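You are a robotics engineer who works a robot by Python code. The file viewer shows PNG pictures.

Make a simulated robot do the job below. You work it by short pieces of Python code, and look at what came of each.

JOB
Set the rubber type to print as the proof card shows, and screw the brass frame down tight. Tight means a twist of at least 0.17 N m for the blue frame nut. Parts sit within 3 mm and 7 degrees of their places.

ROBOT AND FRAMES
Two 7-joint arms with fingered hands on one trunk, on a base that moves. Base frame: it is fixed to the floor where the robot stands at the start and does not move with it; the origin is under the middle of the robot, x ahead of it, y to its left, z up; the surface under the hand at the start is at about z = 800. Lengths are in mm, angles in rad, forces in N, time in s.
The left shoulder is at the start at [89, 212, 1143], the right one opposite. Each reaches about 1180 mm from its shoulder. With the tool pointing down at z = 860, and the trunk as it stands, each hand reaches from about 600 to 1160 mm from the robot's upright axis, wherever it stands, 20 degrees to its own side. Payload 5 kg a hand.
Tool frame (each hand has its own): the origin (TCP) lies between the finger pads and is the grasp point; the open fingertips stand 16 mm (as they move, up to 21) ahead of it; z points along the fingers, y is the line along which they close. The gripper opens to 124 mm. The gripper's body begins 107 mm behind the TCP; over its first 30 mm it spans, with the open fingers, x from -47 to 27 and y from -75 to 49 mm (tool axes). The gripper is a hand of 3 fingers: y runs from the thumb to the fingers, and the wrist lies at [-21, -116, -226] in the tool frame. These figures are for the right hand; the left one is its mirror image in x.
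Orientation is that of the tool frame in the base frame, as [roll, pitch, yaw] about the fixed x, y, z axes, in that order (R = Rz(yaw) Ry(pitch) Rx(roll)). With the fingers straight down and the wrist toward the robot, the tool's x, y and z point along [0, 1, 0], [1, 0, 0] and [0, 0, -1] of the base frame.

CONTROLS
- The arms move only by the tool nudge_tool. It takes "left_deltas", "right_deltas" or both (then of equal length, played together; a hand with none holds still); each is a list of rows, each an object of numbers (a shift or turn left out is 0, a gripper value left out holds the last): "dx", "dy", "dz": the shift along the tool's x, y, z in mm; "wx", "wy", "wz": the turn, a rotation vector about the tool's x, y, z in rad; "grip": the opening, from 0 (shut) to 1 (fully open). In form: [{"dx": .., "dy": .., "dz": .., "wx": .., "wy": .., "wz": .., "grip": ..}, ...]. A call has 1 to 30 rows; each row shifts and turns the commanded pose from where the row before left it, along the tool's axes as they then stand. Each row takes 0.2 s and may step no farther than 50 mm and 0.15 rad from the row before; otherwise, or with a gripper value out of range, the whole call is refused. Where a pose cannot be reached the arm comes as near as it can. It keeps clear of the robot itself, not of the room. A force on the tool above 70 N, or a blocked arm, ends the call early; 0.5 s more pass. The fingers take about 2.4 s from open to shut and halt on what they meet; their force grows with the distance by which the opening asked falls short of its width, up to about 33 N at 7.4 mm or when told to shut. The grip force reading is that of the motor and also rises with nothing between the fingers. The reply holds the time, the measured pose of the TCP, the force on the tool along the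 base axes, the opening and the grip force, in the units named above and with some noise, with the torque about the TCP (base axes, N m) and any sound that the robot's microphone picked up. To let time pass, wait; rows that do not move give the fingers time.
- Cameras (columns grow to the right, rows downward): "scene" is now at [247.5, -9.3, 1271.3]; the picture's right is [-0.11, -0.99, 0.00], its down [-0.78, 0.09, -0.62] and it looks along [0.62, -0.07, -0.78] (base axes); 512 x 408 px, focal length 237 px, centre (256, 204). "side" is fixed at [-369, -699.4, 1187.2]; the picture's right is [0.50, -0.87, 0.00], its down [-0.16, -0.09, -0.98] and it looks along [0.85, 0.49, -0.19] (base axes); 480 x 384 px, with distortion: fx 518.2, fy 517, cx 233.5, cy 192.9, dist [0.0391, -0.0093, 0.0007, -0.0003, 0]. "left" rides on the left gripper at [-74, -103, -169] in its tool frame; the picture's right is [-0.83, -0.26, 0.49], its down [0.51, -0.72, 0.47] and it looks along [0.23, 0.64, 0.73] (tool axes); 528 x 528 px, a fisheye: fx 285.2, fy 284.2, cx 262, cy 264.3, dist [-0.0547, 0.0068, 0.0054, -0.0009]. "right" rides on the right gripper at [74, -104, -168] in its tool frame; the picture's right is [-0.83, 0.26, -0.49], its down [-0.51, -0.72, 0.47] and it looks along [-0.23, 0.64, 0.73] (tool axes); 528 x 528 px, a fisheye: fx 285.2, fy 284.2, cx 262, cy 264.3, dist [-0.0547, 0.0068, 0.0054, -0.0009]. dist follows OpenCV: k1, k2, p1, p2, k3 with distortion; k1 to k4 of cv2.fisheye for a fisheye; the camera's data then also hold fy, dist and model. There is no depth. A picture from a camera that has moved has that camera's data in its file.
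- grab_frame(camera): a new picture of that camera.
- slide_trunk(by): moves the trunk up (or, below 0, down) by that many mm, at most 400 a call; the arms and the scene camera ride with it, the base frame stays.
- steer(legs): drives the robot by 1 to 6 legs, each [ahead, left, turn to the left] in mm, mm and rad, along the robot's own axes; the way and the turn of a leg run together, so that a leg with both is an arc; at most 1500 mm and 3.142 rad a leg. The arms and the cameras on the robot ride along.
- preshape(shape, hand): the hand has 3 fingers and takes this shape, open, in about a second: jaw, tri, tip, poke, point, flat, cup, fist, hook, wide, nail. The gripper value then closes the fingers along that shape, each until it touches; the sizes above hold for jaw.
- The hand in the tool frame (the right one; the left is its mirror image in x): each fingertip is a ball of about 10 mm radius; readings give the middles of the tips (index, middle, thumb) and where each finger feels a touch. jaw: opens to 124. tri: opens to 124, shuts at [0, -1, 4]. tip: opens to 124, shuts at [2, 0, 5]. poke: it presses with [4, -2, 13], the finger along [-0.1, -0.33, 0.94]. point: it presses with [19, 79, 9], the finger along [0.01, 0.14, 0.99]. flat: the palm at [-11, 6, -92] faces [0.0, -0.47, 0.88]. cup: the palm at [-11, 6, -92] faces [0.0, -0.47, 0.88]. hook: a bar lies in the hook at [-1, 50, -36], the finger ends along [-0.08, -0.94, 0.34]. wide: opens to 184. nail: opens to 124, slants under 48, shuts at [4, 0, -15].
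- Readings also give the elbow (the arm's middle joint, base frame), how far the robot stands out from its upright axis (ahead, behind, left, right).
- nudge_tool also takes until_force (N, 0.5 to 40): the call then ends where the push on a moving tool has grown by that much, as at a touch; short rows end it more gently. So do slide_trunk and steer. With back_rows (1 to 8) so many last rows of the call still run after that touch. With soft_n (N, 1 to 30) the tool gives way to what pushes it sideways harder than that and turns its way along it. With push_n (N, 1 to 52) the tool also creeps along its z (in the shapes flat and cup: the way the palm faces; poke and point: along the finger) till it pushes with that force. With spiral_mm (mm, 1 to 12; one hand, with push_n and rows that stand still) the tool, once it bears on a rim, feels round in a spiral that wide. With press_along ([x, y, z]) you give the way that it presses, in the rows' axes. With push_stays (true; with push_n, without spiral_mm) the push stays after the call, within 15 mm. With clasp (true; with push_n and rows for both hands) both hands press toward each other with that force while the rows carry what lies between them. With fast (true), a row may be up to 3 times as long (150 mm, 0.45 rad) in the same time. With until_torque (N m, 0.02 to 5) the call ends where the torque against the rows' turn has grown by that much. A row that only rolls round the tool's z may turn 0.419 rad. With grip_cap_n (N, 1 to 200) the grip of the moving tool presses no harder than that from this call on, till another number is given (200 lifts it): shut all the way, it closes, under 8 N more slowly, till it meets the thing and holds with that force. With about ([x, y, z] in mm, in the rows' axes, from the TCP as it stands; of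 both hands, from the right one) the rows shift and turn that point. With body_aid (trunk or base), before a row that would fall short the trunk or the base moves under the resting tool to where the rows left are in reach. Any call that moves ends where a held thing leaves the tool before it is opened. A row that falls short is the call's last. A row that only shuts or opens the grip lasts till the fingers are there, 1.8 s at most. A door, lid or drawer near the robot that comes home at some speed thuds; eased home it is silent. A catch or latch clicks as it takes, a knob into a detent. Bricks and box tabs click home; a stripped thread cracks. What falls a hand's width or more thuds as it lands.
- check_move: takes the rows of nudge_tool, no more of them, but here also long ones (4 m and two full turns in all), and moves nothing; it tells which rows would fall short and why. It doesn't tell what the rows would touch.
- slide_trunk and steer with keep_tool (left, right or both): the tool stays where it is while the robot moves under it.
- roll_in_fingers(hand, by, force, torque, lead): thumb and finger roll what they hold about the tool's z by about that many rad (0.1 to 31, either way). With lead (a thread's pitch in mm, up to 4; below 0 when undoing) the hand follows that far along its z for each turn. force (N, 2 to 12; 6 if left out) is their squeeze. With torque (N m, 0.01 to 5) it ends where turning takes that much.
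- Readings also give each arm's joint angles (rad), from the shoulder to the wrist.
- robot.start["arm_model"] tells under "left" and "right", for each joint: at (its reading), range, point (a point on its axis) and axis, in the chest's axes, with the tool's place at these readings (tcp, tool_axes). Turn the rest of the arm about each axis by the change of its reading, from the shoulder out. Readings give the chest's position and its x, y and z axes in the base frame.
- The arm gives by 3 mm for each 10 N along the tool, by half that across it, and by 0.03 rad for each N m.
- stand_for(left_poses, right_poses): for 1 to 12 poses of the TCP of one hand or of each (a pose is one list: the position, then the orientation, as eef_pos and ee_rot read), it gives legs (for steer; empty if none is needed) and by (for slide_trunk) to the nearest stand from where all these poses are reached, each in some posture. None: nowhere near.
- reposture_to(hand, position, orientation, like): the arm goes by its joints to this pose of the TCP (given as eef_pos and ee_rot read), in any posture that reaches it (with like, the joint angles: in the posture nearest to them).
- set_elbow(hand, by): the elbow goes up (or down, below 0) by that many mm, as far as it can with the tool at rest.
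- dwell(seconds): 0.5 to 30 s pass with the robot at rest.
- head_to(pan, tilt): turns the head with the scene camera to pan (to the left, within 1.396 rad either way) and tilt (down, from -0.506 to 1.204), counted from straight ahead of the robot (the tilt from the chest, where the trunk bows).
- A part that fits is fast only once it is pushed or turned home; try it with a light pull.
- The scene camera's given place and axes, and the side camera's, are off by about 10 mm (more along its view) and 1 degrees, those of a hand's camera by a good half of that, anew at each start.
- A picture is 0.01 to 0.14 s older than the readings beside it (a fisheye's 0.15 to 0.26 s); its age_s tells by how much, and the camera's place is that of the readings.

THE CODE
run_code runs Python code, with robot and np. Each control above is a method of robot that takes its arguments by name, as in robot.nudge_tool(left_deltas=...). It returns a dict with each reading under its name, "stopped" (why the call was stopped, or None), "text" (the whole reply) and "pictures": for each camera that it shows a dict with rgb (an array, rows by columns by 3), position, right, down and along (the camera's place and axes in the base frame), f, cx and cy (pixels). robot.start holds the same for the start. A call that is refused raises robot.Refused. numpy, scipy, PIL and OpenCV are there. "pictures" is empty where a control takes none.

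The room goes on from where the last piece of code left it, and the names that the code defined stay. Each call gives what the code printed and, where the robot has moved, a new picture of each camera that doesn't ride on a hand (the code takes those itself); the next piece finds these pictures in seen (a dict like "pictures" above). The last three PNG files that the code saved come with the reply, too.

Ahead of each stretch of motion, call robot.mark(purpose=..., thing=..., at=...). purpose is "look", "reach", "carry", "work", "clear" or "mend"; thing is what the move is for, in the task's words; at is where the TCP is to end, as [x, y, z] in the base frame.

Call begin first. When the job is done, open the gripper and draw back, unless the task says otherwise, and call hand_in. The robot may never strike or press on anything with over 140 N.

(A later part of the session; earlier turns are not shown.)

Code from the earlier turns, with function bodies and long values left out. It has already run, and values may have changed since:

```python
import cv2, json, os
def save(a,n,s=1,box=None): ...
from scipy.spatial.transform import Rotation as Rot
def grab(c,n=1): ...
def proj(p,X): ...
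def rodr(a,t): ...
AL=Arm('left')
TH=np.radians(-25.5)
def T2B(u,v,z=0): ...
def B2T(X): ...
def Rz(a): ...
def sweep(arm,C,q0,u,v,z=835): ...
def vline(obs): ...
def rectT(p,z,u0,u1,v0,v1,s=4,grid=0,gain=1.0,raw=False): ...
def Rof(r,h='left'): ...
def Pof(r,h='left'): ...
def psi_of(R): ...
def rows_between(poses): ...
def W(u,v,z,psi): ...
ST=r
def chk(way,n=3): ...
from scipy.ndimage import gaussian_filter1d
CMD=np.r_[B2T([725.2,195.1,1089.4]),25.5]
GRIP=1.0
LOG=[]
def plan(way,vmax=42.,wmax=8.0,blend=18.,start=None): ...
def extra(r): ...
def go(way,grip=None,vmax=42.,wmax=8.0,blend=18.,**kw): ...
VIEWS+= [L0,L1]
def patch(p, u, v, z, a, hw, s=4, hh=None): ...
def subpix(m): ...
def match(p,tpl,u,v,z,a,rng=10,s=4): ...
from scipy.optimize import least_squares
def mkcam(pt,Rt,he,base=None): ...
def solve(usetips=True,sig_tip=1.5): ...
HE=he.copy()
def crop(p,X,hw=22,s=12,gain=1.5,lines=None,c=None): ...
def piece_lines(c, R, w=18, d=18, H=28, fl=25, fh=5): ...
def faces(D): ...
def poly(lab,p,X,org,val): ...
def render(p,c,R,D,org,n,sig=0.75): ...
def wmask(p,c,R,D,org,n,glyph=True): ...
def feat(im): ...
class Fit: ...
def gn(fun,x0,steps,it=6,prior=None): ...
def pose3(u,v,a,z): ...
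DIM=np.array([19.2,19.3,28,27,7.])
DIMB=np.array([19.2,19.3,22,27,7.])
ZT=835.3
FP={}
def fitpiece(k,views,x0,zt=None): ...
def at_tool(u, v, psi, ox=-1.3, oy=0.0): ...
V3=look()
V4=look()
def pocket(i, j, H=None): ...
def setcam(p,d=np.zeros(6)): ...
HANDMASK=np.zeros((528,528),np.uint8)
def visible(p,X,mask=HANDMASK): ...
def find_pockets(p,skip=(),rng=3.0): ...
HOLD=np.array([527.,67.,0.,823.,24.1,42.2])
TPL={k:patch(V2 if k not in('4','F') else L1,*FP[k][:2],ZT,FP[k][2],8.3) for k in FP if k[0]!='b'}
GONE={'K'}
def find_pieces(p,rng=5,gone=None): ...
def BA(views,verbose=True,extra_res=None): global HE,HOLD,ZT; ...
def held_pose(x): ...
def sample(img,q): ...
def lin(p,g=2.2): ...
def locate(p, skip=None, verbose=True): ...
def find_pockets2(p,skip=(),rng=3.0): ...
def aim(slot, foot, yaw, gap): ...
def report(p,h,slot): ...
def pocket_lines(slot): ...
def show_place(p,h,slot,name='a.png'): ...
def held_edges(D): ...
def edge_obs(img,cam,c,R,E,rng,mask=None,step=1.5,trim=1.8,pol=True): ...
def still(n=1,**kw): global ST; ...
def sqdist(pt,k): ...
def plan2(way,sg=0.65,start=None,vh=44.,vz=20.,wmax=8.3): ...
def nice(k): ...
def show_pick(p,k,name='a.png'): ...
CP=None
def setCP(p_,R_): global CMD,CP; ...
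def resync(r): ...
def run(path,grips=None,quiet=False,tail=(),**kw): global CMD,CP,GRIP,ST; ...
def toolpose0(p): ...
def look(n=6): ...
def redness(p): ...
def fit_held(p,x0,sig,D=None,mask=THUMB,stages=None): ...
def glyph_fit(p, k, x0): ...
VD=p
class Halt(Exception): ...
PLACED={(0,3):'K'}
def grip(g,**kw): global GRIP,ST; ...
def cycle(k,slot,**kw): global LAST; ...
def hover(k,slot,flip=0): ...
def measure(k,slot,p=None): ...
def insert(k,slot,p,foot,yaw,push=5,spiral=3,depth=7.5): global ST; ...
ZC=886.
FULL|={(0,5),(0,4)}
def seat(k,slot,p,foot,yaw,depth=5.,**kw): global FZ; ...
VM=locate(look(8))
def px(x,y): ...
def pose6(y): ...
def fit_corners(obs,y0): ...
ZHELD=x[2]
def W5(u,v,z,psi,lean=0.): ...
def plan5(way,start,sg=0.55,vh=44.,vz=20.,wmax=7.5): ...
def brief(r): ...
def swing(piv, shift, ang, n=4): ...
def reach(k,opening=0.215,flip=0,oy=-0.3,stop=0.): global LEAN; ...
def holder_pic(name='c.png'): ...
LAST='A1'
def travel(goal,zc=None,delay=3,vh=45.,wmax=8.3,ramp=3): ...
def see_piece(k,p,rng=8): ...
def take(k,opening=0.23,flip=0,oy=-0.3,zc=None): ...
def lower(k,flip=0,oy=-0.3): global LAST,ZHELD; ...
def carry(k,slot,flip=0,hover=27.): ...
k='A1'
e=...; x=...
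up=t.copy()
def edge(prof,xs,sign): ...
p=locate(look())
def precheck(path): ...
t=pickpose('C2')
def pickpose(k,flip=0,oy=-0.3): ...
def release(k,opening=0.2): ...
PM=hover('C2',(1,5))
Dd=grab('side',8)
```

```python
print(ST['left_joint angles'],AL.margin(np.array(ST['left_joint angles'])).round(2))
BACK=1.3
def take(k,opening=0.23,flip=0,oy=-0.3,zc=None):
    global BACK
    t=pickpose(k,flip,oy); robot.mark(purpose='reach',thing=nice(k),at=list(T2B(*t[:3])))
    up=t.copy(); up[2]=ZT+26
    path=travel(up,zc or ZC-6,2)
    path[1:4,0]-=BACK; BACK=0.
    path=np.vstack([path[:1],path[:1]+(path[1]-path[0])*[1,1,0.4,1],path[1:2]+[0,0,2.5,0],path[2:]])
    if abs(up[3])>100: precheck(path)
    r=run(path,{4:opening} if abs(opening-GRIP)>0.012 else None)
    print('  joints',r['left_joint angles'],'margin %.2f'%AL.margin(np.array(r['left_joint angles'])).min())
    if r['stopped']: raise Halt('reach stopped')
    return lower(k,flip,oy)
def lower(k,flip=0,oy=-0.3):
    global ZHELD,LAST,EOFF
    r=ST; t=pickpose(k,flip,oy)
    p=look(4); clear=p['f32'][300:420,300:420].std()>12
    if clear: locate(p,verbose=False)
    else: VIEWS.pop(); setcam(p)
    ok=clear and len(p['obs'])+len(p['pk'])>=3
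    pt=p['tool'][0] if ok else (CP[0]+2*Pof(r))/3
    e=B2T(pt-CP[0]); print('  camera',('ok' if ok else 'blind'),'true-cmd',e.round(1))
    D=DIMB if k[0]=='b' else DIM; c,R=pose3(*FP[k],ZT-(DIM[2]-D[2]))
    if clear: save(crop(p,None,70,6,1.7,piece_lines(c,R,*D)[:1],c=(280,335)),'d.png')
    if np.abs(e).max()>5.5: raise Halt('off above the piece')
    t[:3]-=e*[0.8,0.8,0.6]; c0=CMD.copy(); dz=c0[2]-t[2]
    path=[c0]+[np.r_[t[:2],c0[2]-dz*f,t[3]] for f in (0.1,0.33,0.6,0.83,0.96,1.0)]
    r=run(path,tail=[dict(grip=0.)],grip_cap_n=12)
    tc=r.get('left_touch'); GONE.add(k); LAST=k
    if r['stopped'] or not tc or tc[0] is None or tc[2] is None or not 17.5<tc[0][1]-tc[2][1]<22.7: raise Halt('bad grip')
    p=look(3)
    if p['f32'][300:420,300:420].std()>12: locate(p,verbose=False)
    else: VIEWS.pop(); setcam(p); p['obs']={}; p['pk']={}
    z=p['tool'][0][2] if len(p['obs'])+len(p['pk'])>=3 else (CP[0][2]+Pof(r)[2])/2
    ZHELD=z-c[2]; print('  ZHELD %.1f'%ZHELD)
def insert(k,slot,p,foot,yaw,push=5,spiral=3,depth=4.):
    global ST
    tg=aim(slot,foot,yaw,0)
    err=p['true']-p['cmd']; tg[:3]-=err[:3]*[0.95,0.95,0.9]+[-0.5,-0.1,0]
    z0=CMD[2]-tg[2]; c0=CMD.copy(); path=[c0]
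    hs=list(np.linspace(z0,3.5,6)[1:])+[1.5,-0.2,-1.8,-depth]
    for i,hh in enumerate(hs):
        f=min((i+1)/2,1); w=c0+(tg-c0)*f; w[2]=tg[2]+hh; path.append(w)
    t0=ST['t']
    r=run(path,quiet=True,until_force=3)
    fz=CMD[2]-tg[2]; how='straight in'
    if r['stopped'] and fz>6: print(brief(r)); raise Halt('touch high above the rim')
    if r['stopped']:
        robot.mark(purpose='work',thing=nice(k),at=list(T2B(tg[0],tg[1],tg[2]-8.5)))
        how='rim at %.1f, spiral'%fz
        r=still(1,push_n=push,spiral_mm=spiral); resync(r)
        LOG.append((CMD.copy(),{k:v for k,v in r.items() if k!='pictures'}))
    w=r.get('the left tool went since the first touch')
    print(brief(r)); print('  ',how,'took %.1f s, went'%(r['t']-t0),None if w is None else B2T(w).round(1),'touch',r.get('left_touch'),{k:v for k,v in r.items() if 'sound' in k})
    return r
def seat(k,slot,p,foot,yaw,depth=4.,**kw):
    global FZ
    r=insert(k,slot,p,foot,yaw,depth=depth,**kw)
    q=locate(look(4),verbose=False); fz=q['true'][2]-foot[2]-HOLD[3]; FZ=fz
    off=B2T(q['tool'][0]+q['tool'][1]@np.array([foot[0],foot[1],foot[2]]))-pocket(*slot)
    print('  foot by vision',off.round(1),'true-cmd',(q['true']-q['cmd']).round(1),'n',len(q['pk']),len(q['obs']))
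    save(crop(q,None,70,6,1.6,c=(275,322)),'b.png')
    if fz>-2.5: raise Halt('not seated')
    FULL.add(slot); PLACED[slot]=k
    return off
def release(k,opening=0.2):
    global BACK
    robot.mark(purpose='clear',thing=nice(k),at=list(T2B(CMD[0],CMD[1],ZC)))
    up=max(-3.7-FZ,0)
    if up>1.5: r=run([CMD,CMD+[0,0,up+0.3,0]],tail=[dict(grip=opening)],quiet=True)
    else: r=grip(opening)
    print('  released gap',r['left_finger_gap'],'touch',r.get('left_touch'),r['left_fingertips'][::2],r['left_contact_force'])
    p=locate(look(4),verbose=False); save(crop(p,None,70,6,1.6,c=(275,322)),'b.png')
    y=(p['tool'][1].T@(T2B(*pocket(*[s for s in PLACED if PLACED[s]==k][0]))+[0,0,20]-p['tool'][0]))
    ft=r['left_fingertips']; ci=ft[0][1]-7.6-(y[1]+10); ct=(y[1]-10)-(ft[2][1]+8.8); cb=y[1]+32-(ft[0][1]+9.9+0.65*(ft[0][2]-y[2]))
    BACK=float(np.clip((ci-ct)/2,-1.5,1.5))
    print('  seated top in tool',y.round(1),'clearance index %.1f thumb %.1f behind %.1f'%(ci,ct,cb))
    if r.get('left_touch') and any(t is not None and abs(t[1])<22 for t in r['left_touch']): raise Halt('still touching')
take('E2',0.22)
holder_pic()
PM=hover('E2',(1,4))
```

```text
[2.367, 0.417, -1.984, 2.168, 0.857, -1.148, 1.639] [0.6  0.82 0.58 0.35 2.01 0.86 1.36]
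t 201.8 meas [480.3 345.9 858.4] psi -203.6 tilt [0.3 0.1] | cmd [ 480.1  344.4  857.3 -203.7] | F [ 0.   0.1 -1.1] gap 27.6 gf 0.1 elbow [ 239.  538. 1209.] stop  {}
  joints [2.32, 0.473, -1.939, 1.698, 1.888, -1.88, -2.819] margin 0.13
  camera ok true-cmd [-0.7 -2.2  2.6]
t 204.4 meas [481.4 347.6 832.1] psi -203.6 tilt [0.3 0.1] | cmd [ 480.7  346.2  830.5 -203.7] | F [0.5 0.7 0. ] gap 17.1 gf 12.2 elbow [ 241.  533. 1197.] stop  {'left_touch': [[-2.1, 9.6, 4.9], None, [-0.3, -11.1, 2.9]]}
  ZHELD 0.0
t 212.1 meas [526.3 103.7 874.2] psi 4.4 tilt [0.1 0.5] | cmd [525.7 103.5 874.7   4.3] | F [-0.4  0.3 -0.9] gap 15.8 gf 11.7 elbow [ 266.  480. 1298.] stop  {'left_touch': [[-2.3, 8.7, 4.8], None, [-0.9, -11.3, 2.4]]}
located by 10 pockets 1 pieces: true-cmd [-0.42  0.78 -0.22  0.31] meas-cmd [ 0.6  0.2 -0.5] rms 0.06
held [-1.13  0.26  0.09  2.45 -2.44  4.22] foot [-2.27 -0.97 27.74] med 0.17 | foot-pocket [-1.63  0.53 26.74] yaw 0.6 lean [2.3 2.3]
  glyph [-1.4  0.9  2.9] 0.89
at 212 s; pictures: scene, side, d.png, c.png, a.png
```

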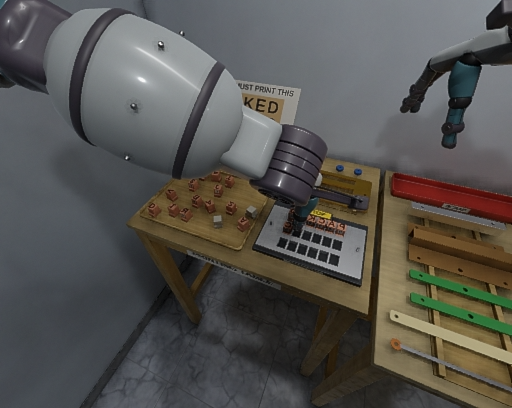

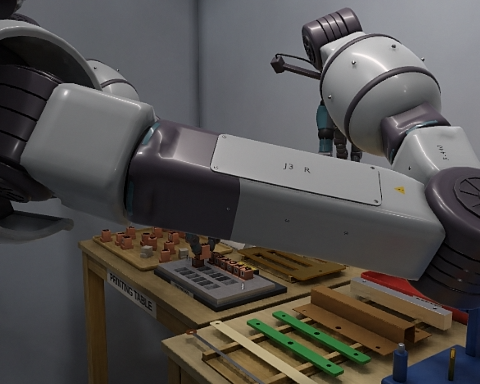

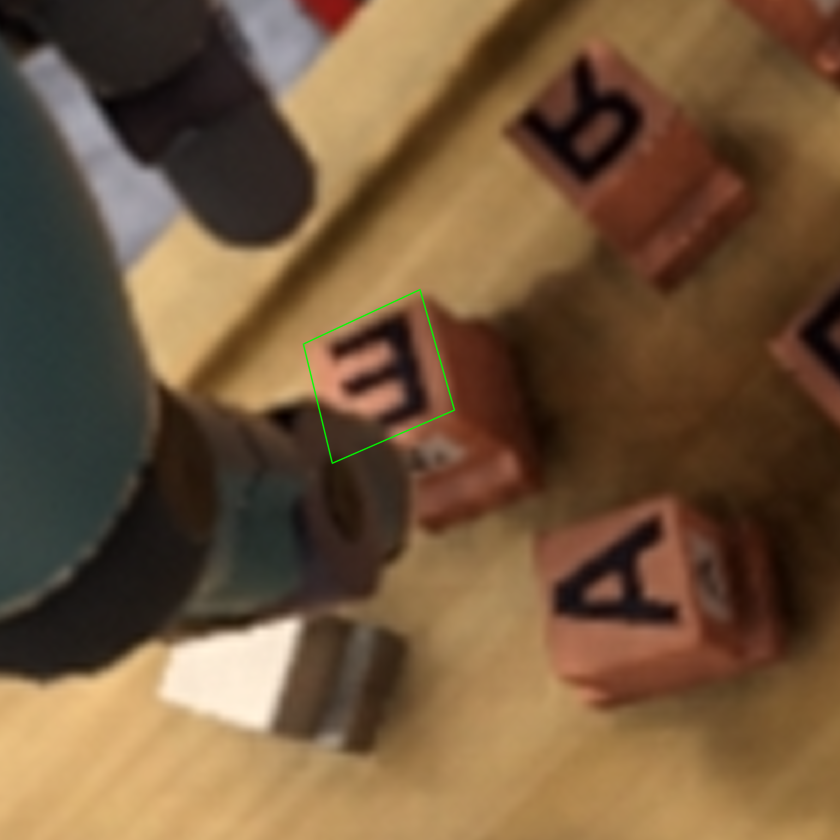

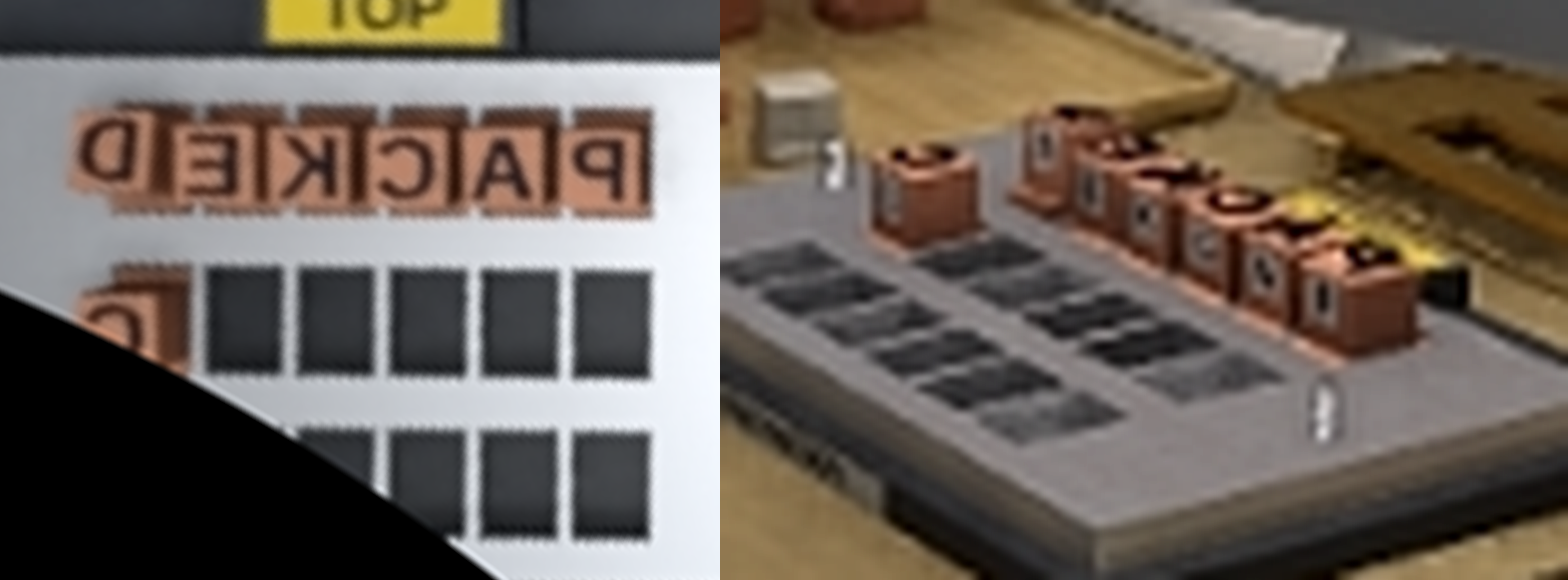

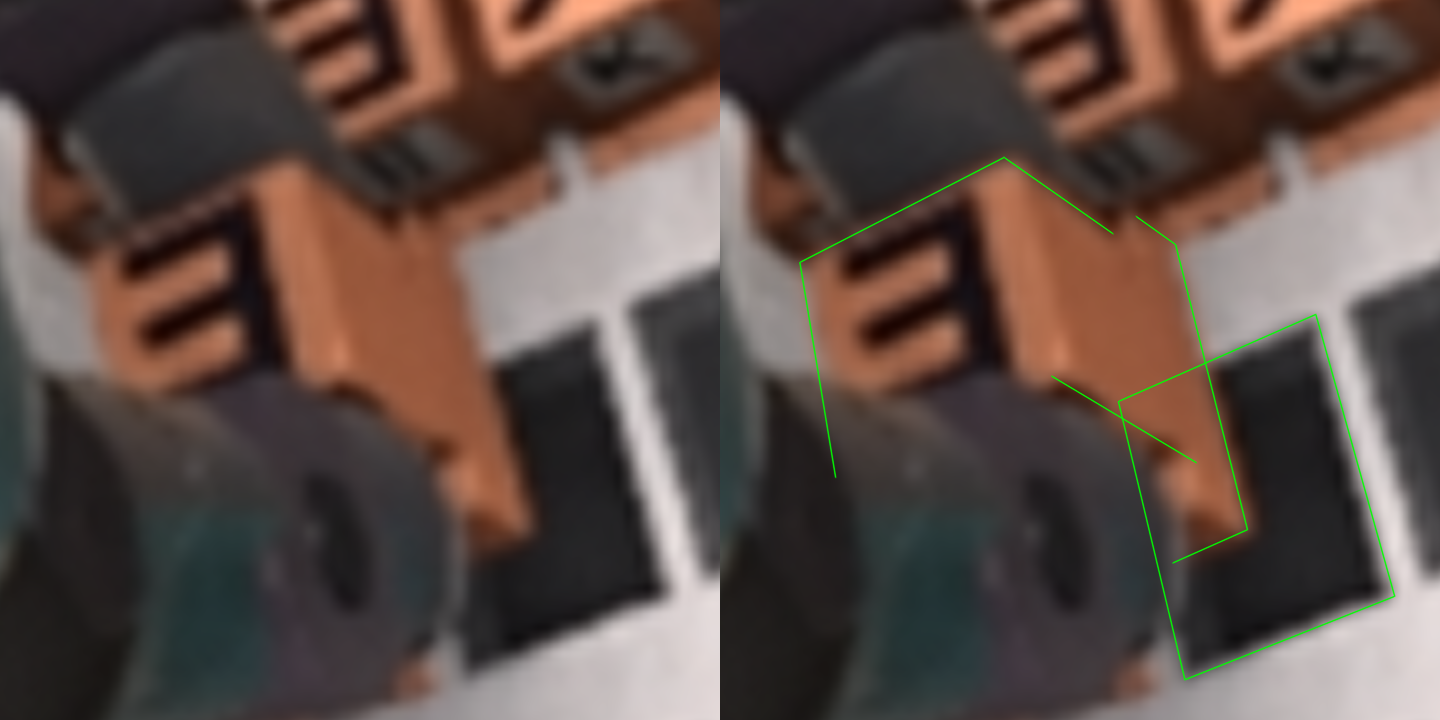

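```python
def Rtab(lu,lv): return Rz(TH)@rodr(np.array([0,1.,0]),np.radians(lu))@rodr(np.array([1.,0,0]),np.radians(-lv))@Rz(np.radians(HOLD[2]))
def measure(k,slot,p=None):
    p=p or locate(look())
    h=fit_held(p,[-2,0.3,ZHELD,1,-1,4.5],np.array([2,1,0.5,2,3,2.5])); g,sc=glyph_fit(p,k,h['x'])
    report(p,h,slot); print('  glyph',g.round(1),round(sc,2)); show_place(p,h,slot)
    if sc<0.7 or abs(g[2]-h['x'][5])>5 or np.abs(g[:2]-h['x'][:2]).max()>2.3 or np.abs(h['x'][3:5]).max()>6: raise Halt('fit doubtful')
    w=0.45 if sc>0.94 else 0.2
    return p,h,w*g[2]+(1-w)*h['x'][5]
def corner_in(k,slot,p,h,yaw,lu=-4.5,lv=-4.5,end=(-3,-1.5),depth=5.0):
    global HELD
    H=28 if k[0]!='b' else 22
    x=h['x'].copy(); c,R=held_pose(x); corner=h['foot']+R@np.array([-14,-10,0.3])*[1,1,1]
    Rh=held_pose([0,0,0,0.7*x[3],0.7*x[4],yaw])[1]; HELD=(corner,Rh)
    errp=0.95*(p['tool'][0]-CP[0])+T2B(-0.4,-0.1,0); errR=p['tool'][1]@CP[1].T
    nom=T2B(*pocket(*slot))+Rtab(0,0)@np.array([-14,-10,0.])
    def pose(ou,ov,hz,a,b):
        Rt=Rtab(a,b)@Rh.T; return (nom+T2B(ou,ov,hz)-Rt@corner-errp,errR.T@Rt)
    h0=B2T(p['tool'][0]+p['tool'][1]@corner)[2]-HOLD[3]
    first=pose(0.4,0.2,h0-4,lu,lv); mid=((CP[0]+first[0])/2,Rot.from_matrix(np.array([CP[1],first[1]])).mean().as_matrix())
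    steps=[(0.5,0.3,17),(0.9,0.7,12),(1.5,1.3,7),(1.6,1.5,3),(1.6,1.5,0.8),(1.5,1.4,-0.7),(0.4,0.4,-1.5),(-0.7,-0.7,-2.1)]
    path=[CP,mid,first]+[pose(*s,lu,lv) for s in steps]+[pose(-0.8,-0.8,-3.4,(2*lu+end[0])/3,(2*lv+end[1])/3),pose(-0.4,-0.4,-depth,*end)]
    t0=ST['t']; r=run(path,until_force=4)
    return where(slot)
def where(slot):
    global FZ,OFF
    corner,Rh=HELD; q=locate(look(4),verbose=False); pt,Rt=q['tool']
    nom=T2B(*pocket(*slot))+Rtab(0,0)@np.array([-14,-10,0.]); OFF=B2T(pt+Rt@corner-nom); Rw=Rt@Rh
    FZ=(pt+Rt@corner+Rw@np.array([14,10,0]))[2]-HOLD[3]
    print('  corner off',OFF.round(1),'foot middle z %.1f'%FZ,'lean',(B2T(Rw[:,2])[:2]*57.3).round(1),'true-cmd',B2T(pt-CP[0]).round(1),'n',len(q['pk']),len(q['obs']))
    save(crop(q,None,50,8,1.6,pocket_lines(slot),c=(272,322)),'b.png')
    return OFF
PM=measure('E2',(1,4),VIEWS[-1])
corner_in('E2',(1,4),*PM)
Dd=grab('side',8); save(Dd['rgb'],'c.png',14,(180,235,260,290))
```

```text
held [-1.12  0.25  0.05  2.55 -2.52  4.23] foot [-2.29 -1.03 27.7 ] med 0.17 | foot-pocket [-1.69  0.5  26.78] yaw 0.6 lean [2.4 2.4]
  glyph [-1.4  0.9  3.1] 0.89
t 215.0 meas [525.   99.1 847.8] psi 3.5 tilt [6.2 6.4] | cmd [524.   99.3 847.7   3.3] | F [2.2 0.4 0.9] gap 15.3 gf 11.6 elbow [ 287.  459. 1282.] stop stopped in row 11 (left hand): the force on the tool changed by as much as  {'left_touch': [[-1.1, 9.6, 5.7], None, [-0.8, -10.4, 2.5]]}
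  corner off [-1.3 -0.4 -1.5] foot middle z 0.2 lean [-4.2 -4. ] true-cmd [-1.1  1.3 -0.4] n 6 0
at 215 s; pictures: scene, side, a.png, b.png, c.png
```

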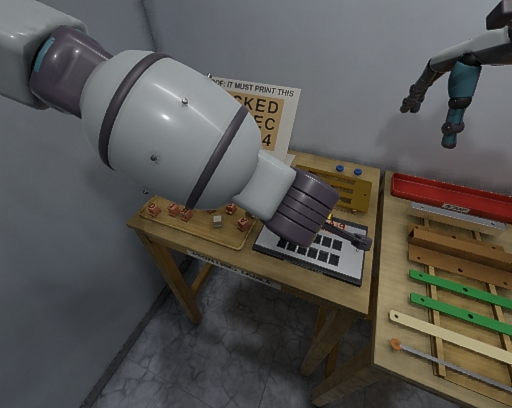

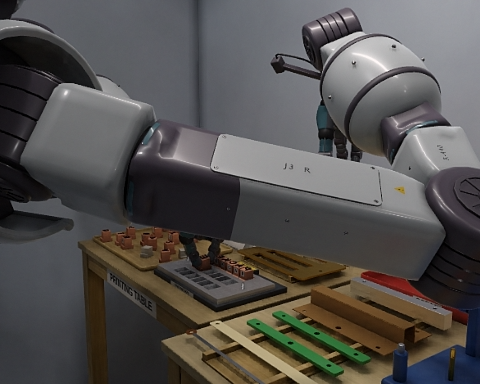

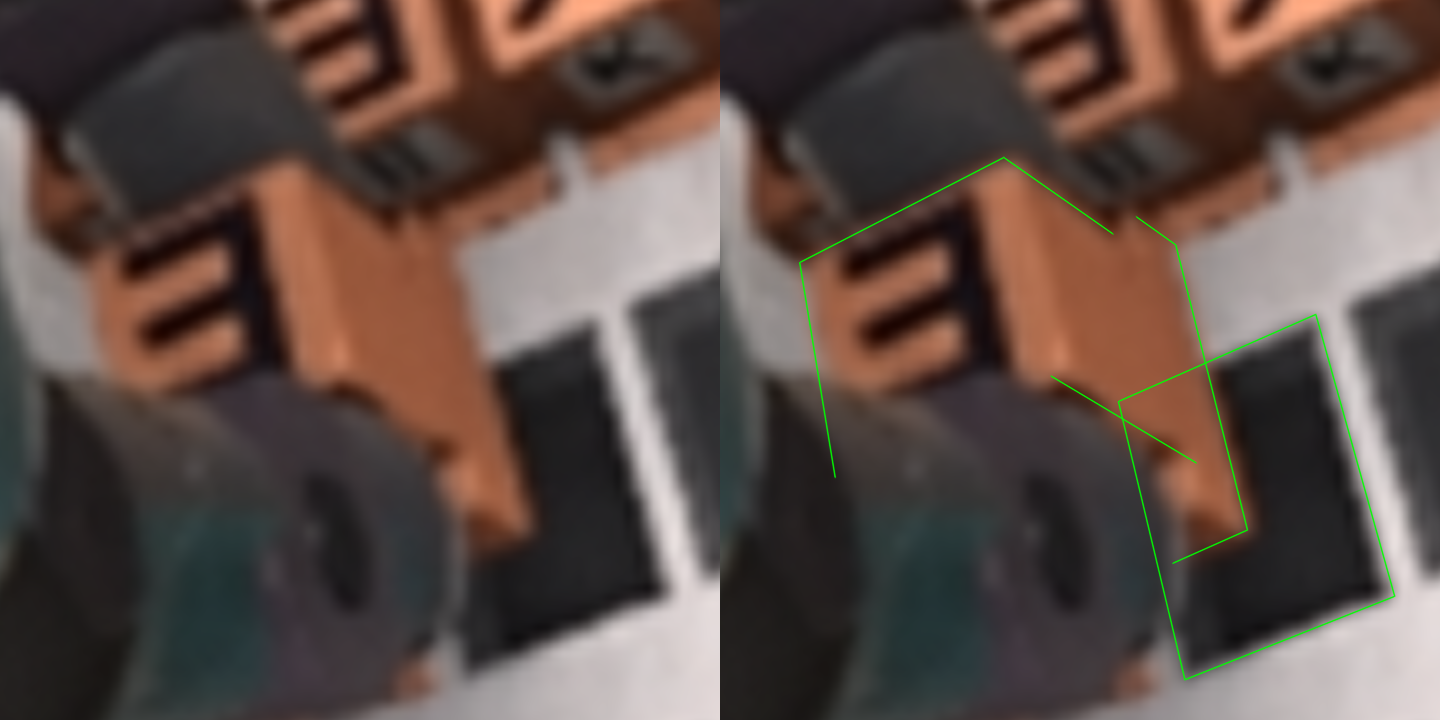

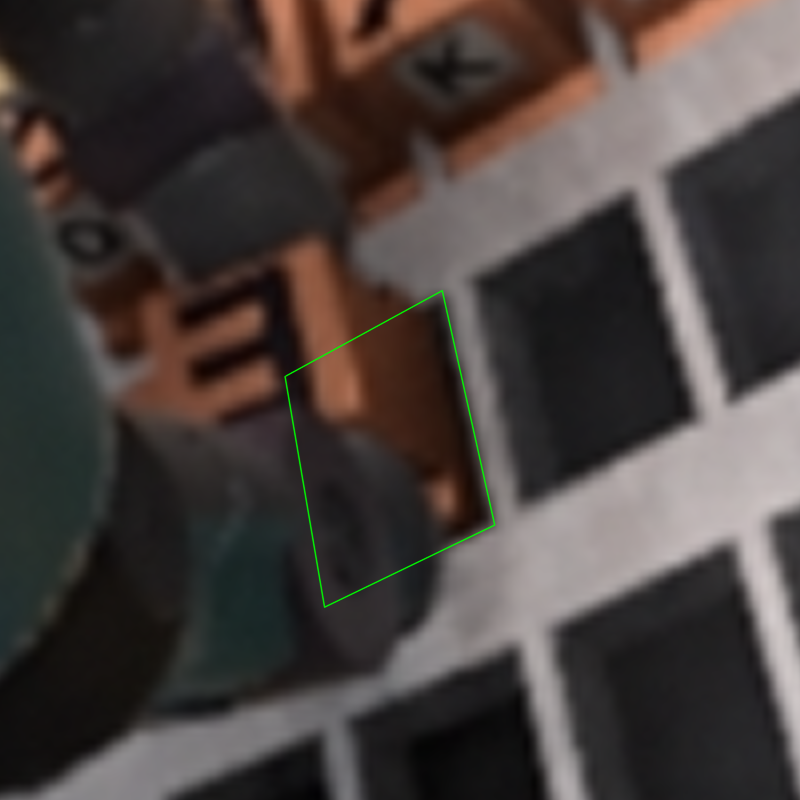

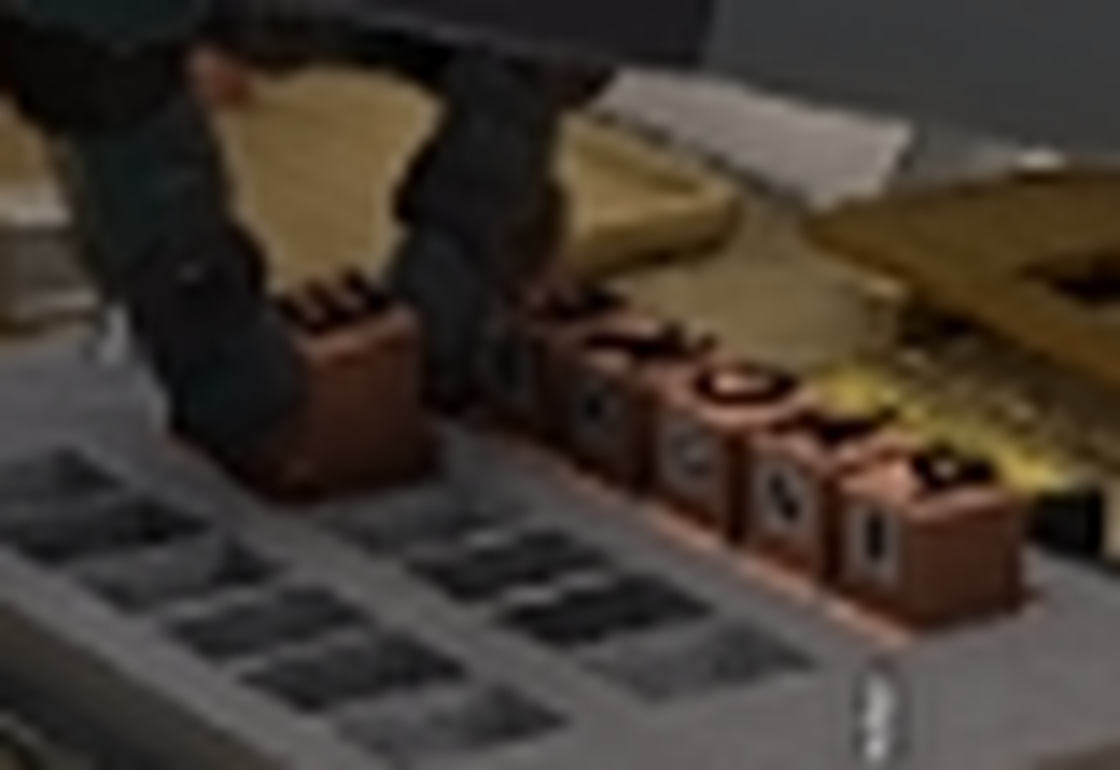

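```python
q=VIEWS[-1]
h=fit_held(q,PM[1]['x'],np.array([1,1,0.4,2,4,2]),stages=[('red',2.5,True),('red',1.5,True),('red',1.2,True)]); report(q,h,(1,4)); show_place(q,h,(1,4)); print(glyph_fit(q,'E2',h['x']))
u,v,z=pocket(1,4)
save(np.clip(patch(q,u,v-6,z,HOLD[2],20,14,24)*2.2,0,255).astype(np.uint8),'b.png')
```

```text
held [-1.52  1.02  0.03  2.83  5.21  7.29] foot [ 1.07 -0.18 27.58] med 0.28 | foot-pocket [-0.67  2.87  0.12] yaw -3.1 lean [ -3.1 -10.9]
(array([-1.464469  ,  1.48660984,  5.33313568]), np.float64(0.8867095839681534))
at 215 s; pictures: a.png, b.png
```

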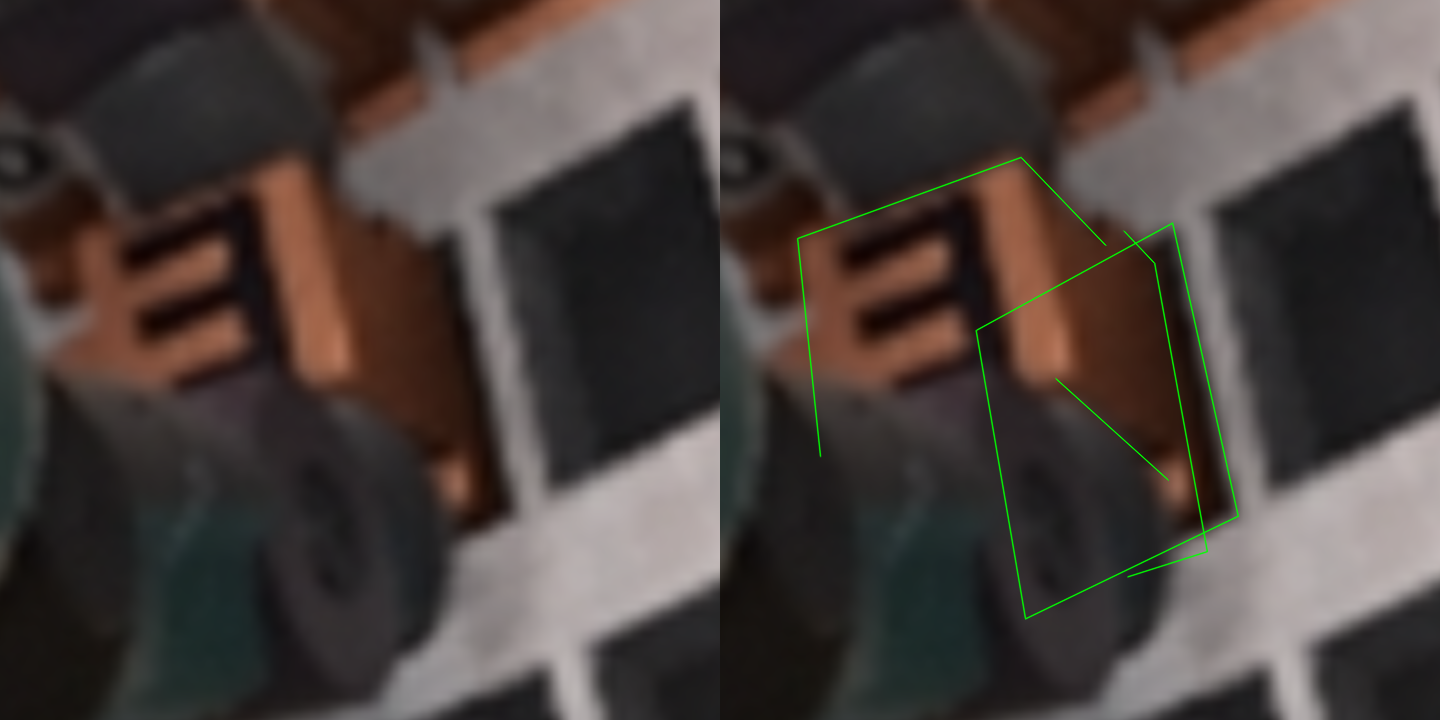

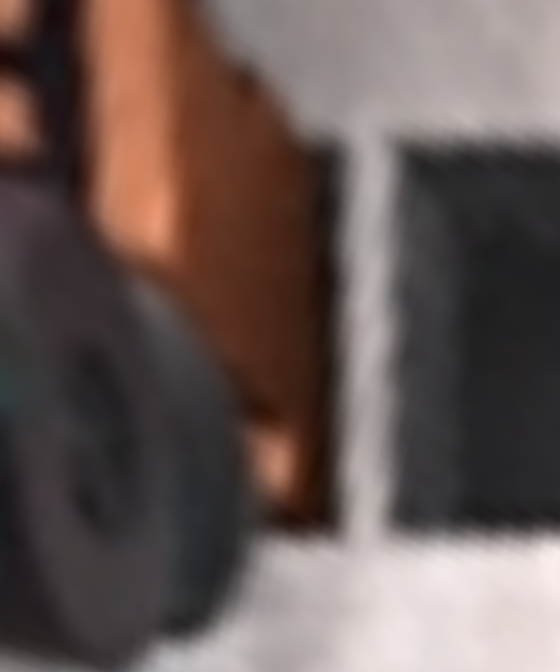

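```python
robot.mark(purpose='mend',thing=nice('E2'),at=list(T2B(526,103,843)))
P0,R0=CP; piv=P0+R0@np.array([0.5,0,27.6]); UAX=T2B(1,0,0); path=[CP,(P0+T2B(1.0,0,2.5),R0)]
for f in (0.5,1):
    Rr=rodr(UAX,np.radians(-8.5*f)); path.append((piv+T2B(1.3,-2*f,2.5+3.5*f)+Rr@(P0-piv),Rr@R0))
run(path)
q=locate(look())
h=fit_held(q,[-1.4,0.6,0,2.5,3.5,5.5],np.array([1,1,0.4,2,4,2])); report(q,h,(1,4)); show_place(q,h,(1,4)); g=glyph_fit(q,'E2',h['x']); print(g)
```

```text
t 216.1 meas [526.  103.2 854.2] psi 4.1 tilt [ 6.4 -2. ] | cmd [525.3 101.3 853.9   4.2] | F [ 0.5 -0.8  0.2] gap 15.3 gf 11.7 elbow [ 260.  499. 1262.] stop  {'left_touch': [[-2.4, 8.3, 4.8], None, [-0.4, -9.9, 4.0]]}
located by 7 pockets 0 pieces: true-cmd [-0.88  1.76 -2.03  0.04] meas-cmd [0.7 1.9 0.3] rms 0.15
held [-2.01  0.6   0.09  2.27  1.8   5.7 ] foot [-1.09 -0.45 27.75] med 0.16 | foot-pocket [ 0.84 -0.82  4.31] yaw -1.3 lean [-3.8  0.9]
(array([-1.25883624,  1.20595563,  5.00495943]), np.float64(0.8819913693885619))
at 216 s; pictures: scene, side, a.png
```

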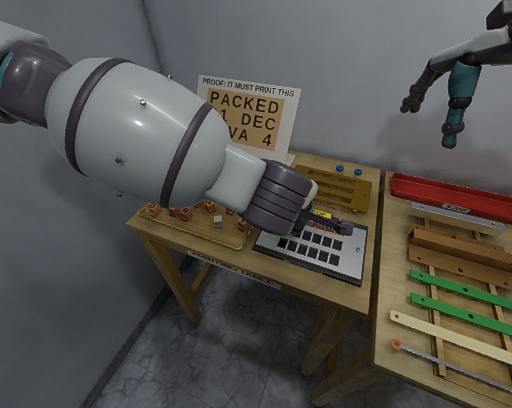

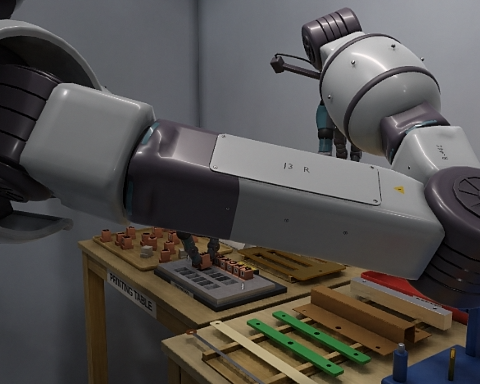

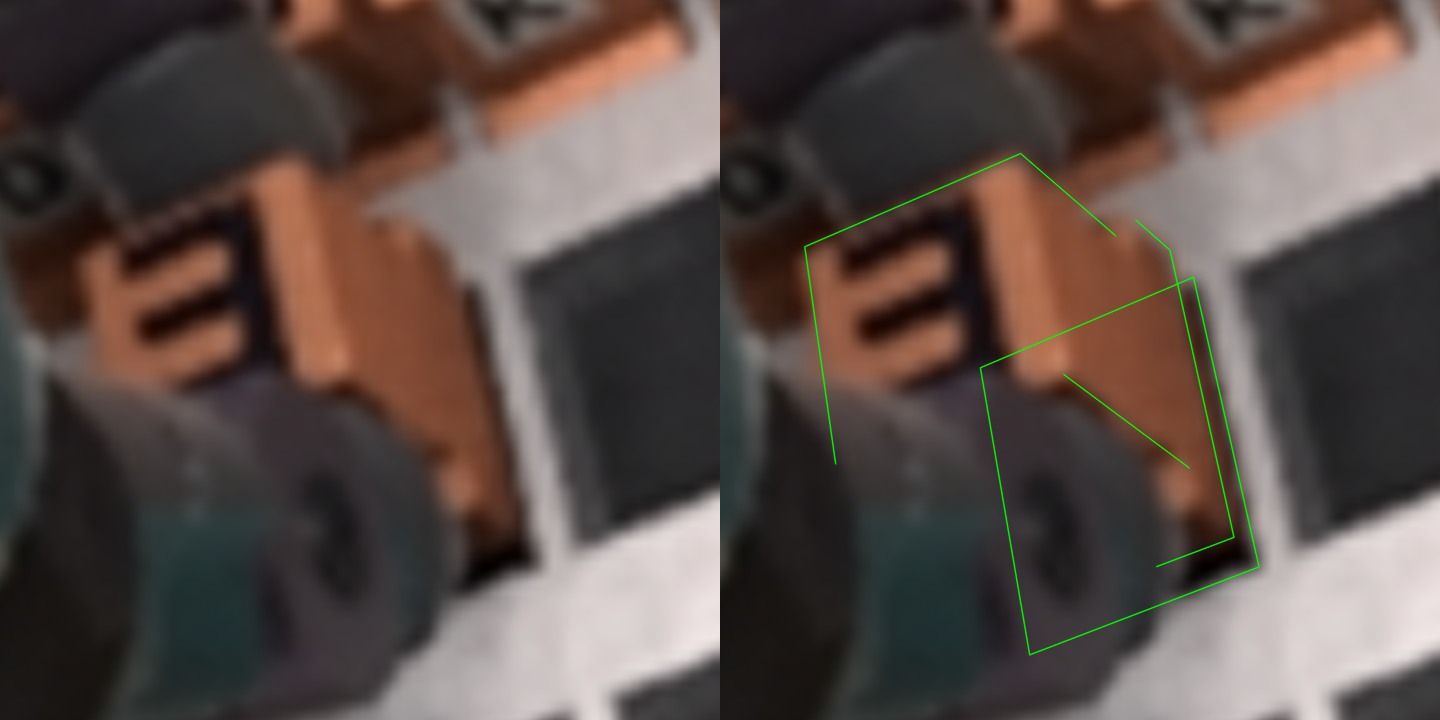

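```python
def Hf(a,b,z=0.):  # holder frame -> base
    return T2B(HOLD[0],HOLD[1],HOLD[3])+Rtab(0,0)@np.array([a,b,z])
def hidden(cam,Xs,full):
    Rh=Rtab(0,0); o=(cam-Hf(0,0))@Rh; P=(Xs-Hf(0,0))@Rh; d=o-P; out=np.zeros(len(P),bool)
    boxes=[((1-i)*HOLD[5],(j-2.5)*HOLD[4],15.5,13.,26.) for i,j in full]+[(0,s*103.5,6,6,17) for s in(1,-1)]
    for a,b,ha,hb,hz in boxes:
        lo=np.array([a-ha,b-hb,-1]); hi=np.array([a+ha,b+hb,hz])
        t1=(lo-P)/d; t2=(hi-P)/d; tn=np.minimum(t1,t2).max(1); tf=np.maximum(t1,t2).min(1)
        out|=(tf>np.maximum(tn,0))
    return out
PLATE=dict(near=-68.3,right=-118.3,left=118.3,far=68.3)
def edge_samples(full):
    S=[]
    for i in range(3):
        for j in range(6):
            if (i,j) in full: continue
            a,b=(1-i)*HOLD[5],(j-2.5)*HOLD[4]
            for s in (1,-1):
                for t in (-6,0,6): S.append((a+s*14.55,b+t,s,0,'p'))
                for t in (-10,-3.5,3.5,10): S.append((a+t,b+s*10.55,0,s,'p'))
    for t in np.arange(-112,113,7.): S.append((PLATE['near'],t,1,0,'near'))
    for t in np.r_[np.arange(-112,-40,7.),np.arange(45,113,7.)]: S.append((PLATE['far'],t,-1,0,'far'))
    for t in np.arange(-62,63,5.): S+= [(t,PLATE['right'],0,1,'right'),(t,PLATE['left'],0,-1,'left')]
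    return S   # normal points to the bright side
HM2=cv2.dilate(HANDMASK,np.ones((5,5),np.uint8))
def plate_obs(p,full,rng,mask=None):
    mask=HM2 if mask is None else mask
    S=edge_samples(full); Rh=Rtab(0,0); X=np.array([Hf(s[0],s[1]) for s in S]); Nn=np.array([Rh@[s[2],s[3],0] for s in S]); T=np.cross(Nn,[0,0,1.])
    q=proj(p,X); ok=(np.hypot(q[:,0]-262,q[:,1]-264)<275)&(q.min(1)>6)&(q.max(1)<521)
    ok[ok]&=mask[q[ok,1].astype(int),q[ok,0].astype(int)]==0; ok&=~hidden(p['position'],X,full)
    X,Nn,T=X[ok],Nn[ok],T[ok]; tags=np.array([s[4] for s in S])[ok]; ts=np.arange(-rng-1,rng+1.01,0.2)
    if len(X)==0: return X,X,X,tags,np.zeros(0)
    G=X[:,None,None]+ts[None,:,None,None]*Nn[:,None,None]+np.array([-1.5,0,1.5])[None,None,:,None]*T[:,None,None]
    img=((p['f32']/255.)**2.2*1000).astype(np.float32); pr=sample(img,proj(p,G)).mean((2,3))
    g=np.gradient(gaussian_filter1d(pr,1.2,axis=1),axis=1)*5; keep=[];off=[]
    for n in range(len(X)):
        i=g[n].argmax()
        if 3<i<len(ts)-4 and g[n,i]>12:
            w=np.clip(g[n,max(i-5,0):i+6]-0.5*g[n,i],0,None); off.append((w*ts[max(i-5,0):i+6]).sum()/w.sum()); keep.append(n)
    off=np.array(off); X,Nn,T,tags=X[keep],Nn[keep],T[keep],tags[keep]
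    Q=proj(p,X+off[:,None]*Nn); t=proj(p,X+off[:,None]*Nn+T*0.1)-Q; t/=np.linalg.norm(t,axis=1)[:,None]
    return X,Q,np.c_[-t[:,1],t[:,0]],tags,off
for q,full in ((V3,set()),(V4,set()),(VD,{(0,3)}),(VM,{(0,0),(0,3),(0,4),(0,5)})):
    X,Q,N,tags,off=plate_obs(q,full,2.5); print({t:(int((tags==t).sum()),round(float(np.median(off[tags==t])),2),round(float(np.std(off[tags==t])),2)) for t in set(tags)})
```

```text
{np.str_('p'): (252, 0.02, 0.12), np.str_('left'): (22, 0.52, 0.08), np.str_('right'): (22, -1.9, 0.2), np.str_('far'): (17, 0.31, 0.15), np.str_('near'): (33, 0.32, 0.09)}
{np.str_('p'): (210, 0.02, 0.08), np.str_('left'): (20, 0.54, 0.13), np.str_('right'): (25, 0.59, 0.08), np.str_('far'): (11, 0.52, 0.05), np.str_('near'): (33, 0.35, 0.06)}
{np.str_('p'): (224, 0.0, 0.06), np.str_('left'): (14, 0.44, 0.1), np.str_('right'): (25, 0.49, 0.16), np.str_('far'): (13, 0.48, 0.07), np.str_('near'): (33, 0.28, 0.05)}
{np.str_('p'): (192, -0.01, 0.06), np.str_('left'): (18, 0.66, 0.09), np.str_('right'): (10, 0.8, 0.07), np.str_('far'): (9, 0.42, 0.06), np.str_('near'): (27, 0.28, 0.04)}
at 216 s; pictures: none, as the robot has not moved
```

```python
PLATE=dict(near=-67.98,right=-117.75,left=117.78,far=67.85)
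def locate(p,skip=None,verbose=True,mask=None):
    full=set(FULL if skip is None else skip)
    setcam(p); s=None
    for it,rng in enumerate((4.,2.,1.2)):
        if it<2: p['obs']=find_pieces(p,5 if it==0 else 3)
        X,Q,N,tags,off=plate_obs(p,full,rng,mask) if p['position'][2]<1300 else (np.zeros((0,3)),)*5
        if len(X)<12: X=np.zeros((0,3)); Q=N=np.zeros((0,2))
        o=p['obs']; Xs=np.array([T2B(*FP[k][:2],ZT) for k in o]).reshape(-1,3); Qs=np.array(list(o.values())).reshape(-1,2)
        if len(X)+len(Xs)==0: break
        def res(d):
            c=mkcam(p['tp'][0]+d[:3],Rot.from_rotvec(d[3:]).as_matrix()@p['tp'][1],HE)
            e=np.r_[((proj(c,X)-Q)*N).sum(1)/0.3,((proj(c,Xs)-Qs)/0.2).ravel()]; sc=(4,2,1.2)[it]
            return np.r_[d[:3]/1.0,d[3:]/np.array([.002,.002,.003]),np.sign(e)*sc*np.sqrt(np.log1p((e/sc)**2))]
        s=least_squares(res,p['d'],x_scale=[1,1,1,.004,.004,.004]); setcam(p,s.x)
    p['pk']={i:0 for i in range(len(X)//12)}
    t=B2T(p['tool'][0]); ps=psi_of(p['tool'][1]); ps=p['cmd'][3]+(ps-p['cmd'][3]+180)%360-180
    p['true']=np.r_[t,ps]; p['fitq']=float(np.median(np.abs(s.fun[6:]))) if s is not None else 9
    if verbose: print('located by %d edge points %d pieces: true-cmd'%(len(X),len(p['obs'])),(p['true']-p['cmd']).round(2),'meas-cmd',(B2T(Pof(p['st']))-p['cmd'][:3]).round(1),'q %.2f'%p['fitq'])
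    return p
q=locate(VIEWS[-1]); report(q,h,(1,4)); show_place(q,h,(1,4))
def edge_in(k,slot,p,h,yaw,lu=-4.5,end=-3.,depth=4.8,slide=(1.2,-0.3)):
    global HELD
    x=h['x'].copy(); c,R=held_pose(x); corner=h['foot']+R@np.array([-14,-10,0.3])
    Rh=held_pose([0,0,0,0.8*x[3],0.8*x[4],yaw])[1]; corner=h['foot']+Rh@np.array([-14,-10,0.3]); HELD=(corner,Rh)
    errp=0.95*(p['tool'][0]-CP[0]); errR=p['tool'][1]@CP[1].T
    nom=T2B(*pocket(*slot))+Rtab(0,0)@np.array([-14,-10,0.])
    h0=B2T(p['tool'][0]+p['tool'][1]@corner)[2]-HOLD[3]
    if h0>10: errp=errp+T2B(-0.4,-0.1,0)
    def pose(ou,hz,a):
        Rt=Rtab(a,0)@Rh.T; return (nom+T2B(ou,0,hz)-Rt@corner-errp,errR.T@Rt)
    s0,s1=slide; path=[CP]
    if h0>10:
        first=pose(s0*0.5,h0-5,lu); path+=[((CP[0]+first[0])/2,Rot.from_matrix(np.array([CP[1],first[1]])).mean().as_matrix()),first]
        path+=[pose(s0,z,lu) for z in np.linspace(h0-5,3,5)[1:]]
    else: path+=[pose(s0,min(h0,2.5),lu)]
    path+=[pose(s0,1.0,lu),pose(s0,-0.6,lu),pose((s0+s1)/2,-1.5,lu),pose(s1,-2.3,lu),pose(s1,-3.5,(lu+end)/2),pose(s1*0.7,-depth,end)]
    r=run(path,until_force=4)
    return where(slot)
edge_in('E2',(1,4),q,h,5.4)
Dd=grab('side',8); save(Dd['rgb'],'c.png',14,(180,235,260,290))
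```

```text
located by 204 edge points 1 pieces: true-cmd [-1.14  1.43 -1.2   0.23] meas-cmd [0.7 1.9 0.3] q 0.33
held [-2.01  0.6   0.09  2.27  1.8   5.7 ] foot [-1.09 -0.45 27.75] med 0.16 | foot-pocket [ 0.6  -0.71  5.12] yaw -1.1 lean [-3.8 -0. ]
t 217.9 meas [525.  101.2 845.9] psi 5.0 tilt [ 5.2 -1.6] | cmd [525.  102.  844.4   4.9] | F [1.  0.2 0.4] gap 15.3 gf 12.0 elbow [ 267.  495. 1258.] stop  {'left_touch': [[-1.7, 9.9, 5.1], None, [-1.4, -10.2, 3.1]]}
  corner off [-0.4 -0.6 -3. ] foot middle z -2.3 lean [-3.3  0.5] true-cmd [-1.4  1.   0.6] n 16 0
at 218 s; pictures: scene, side, a.png, b.png, c.png
```

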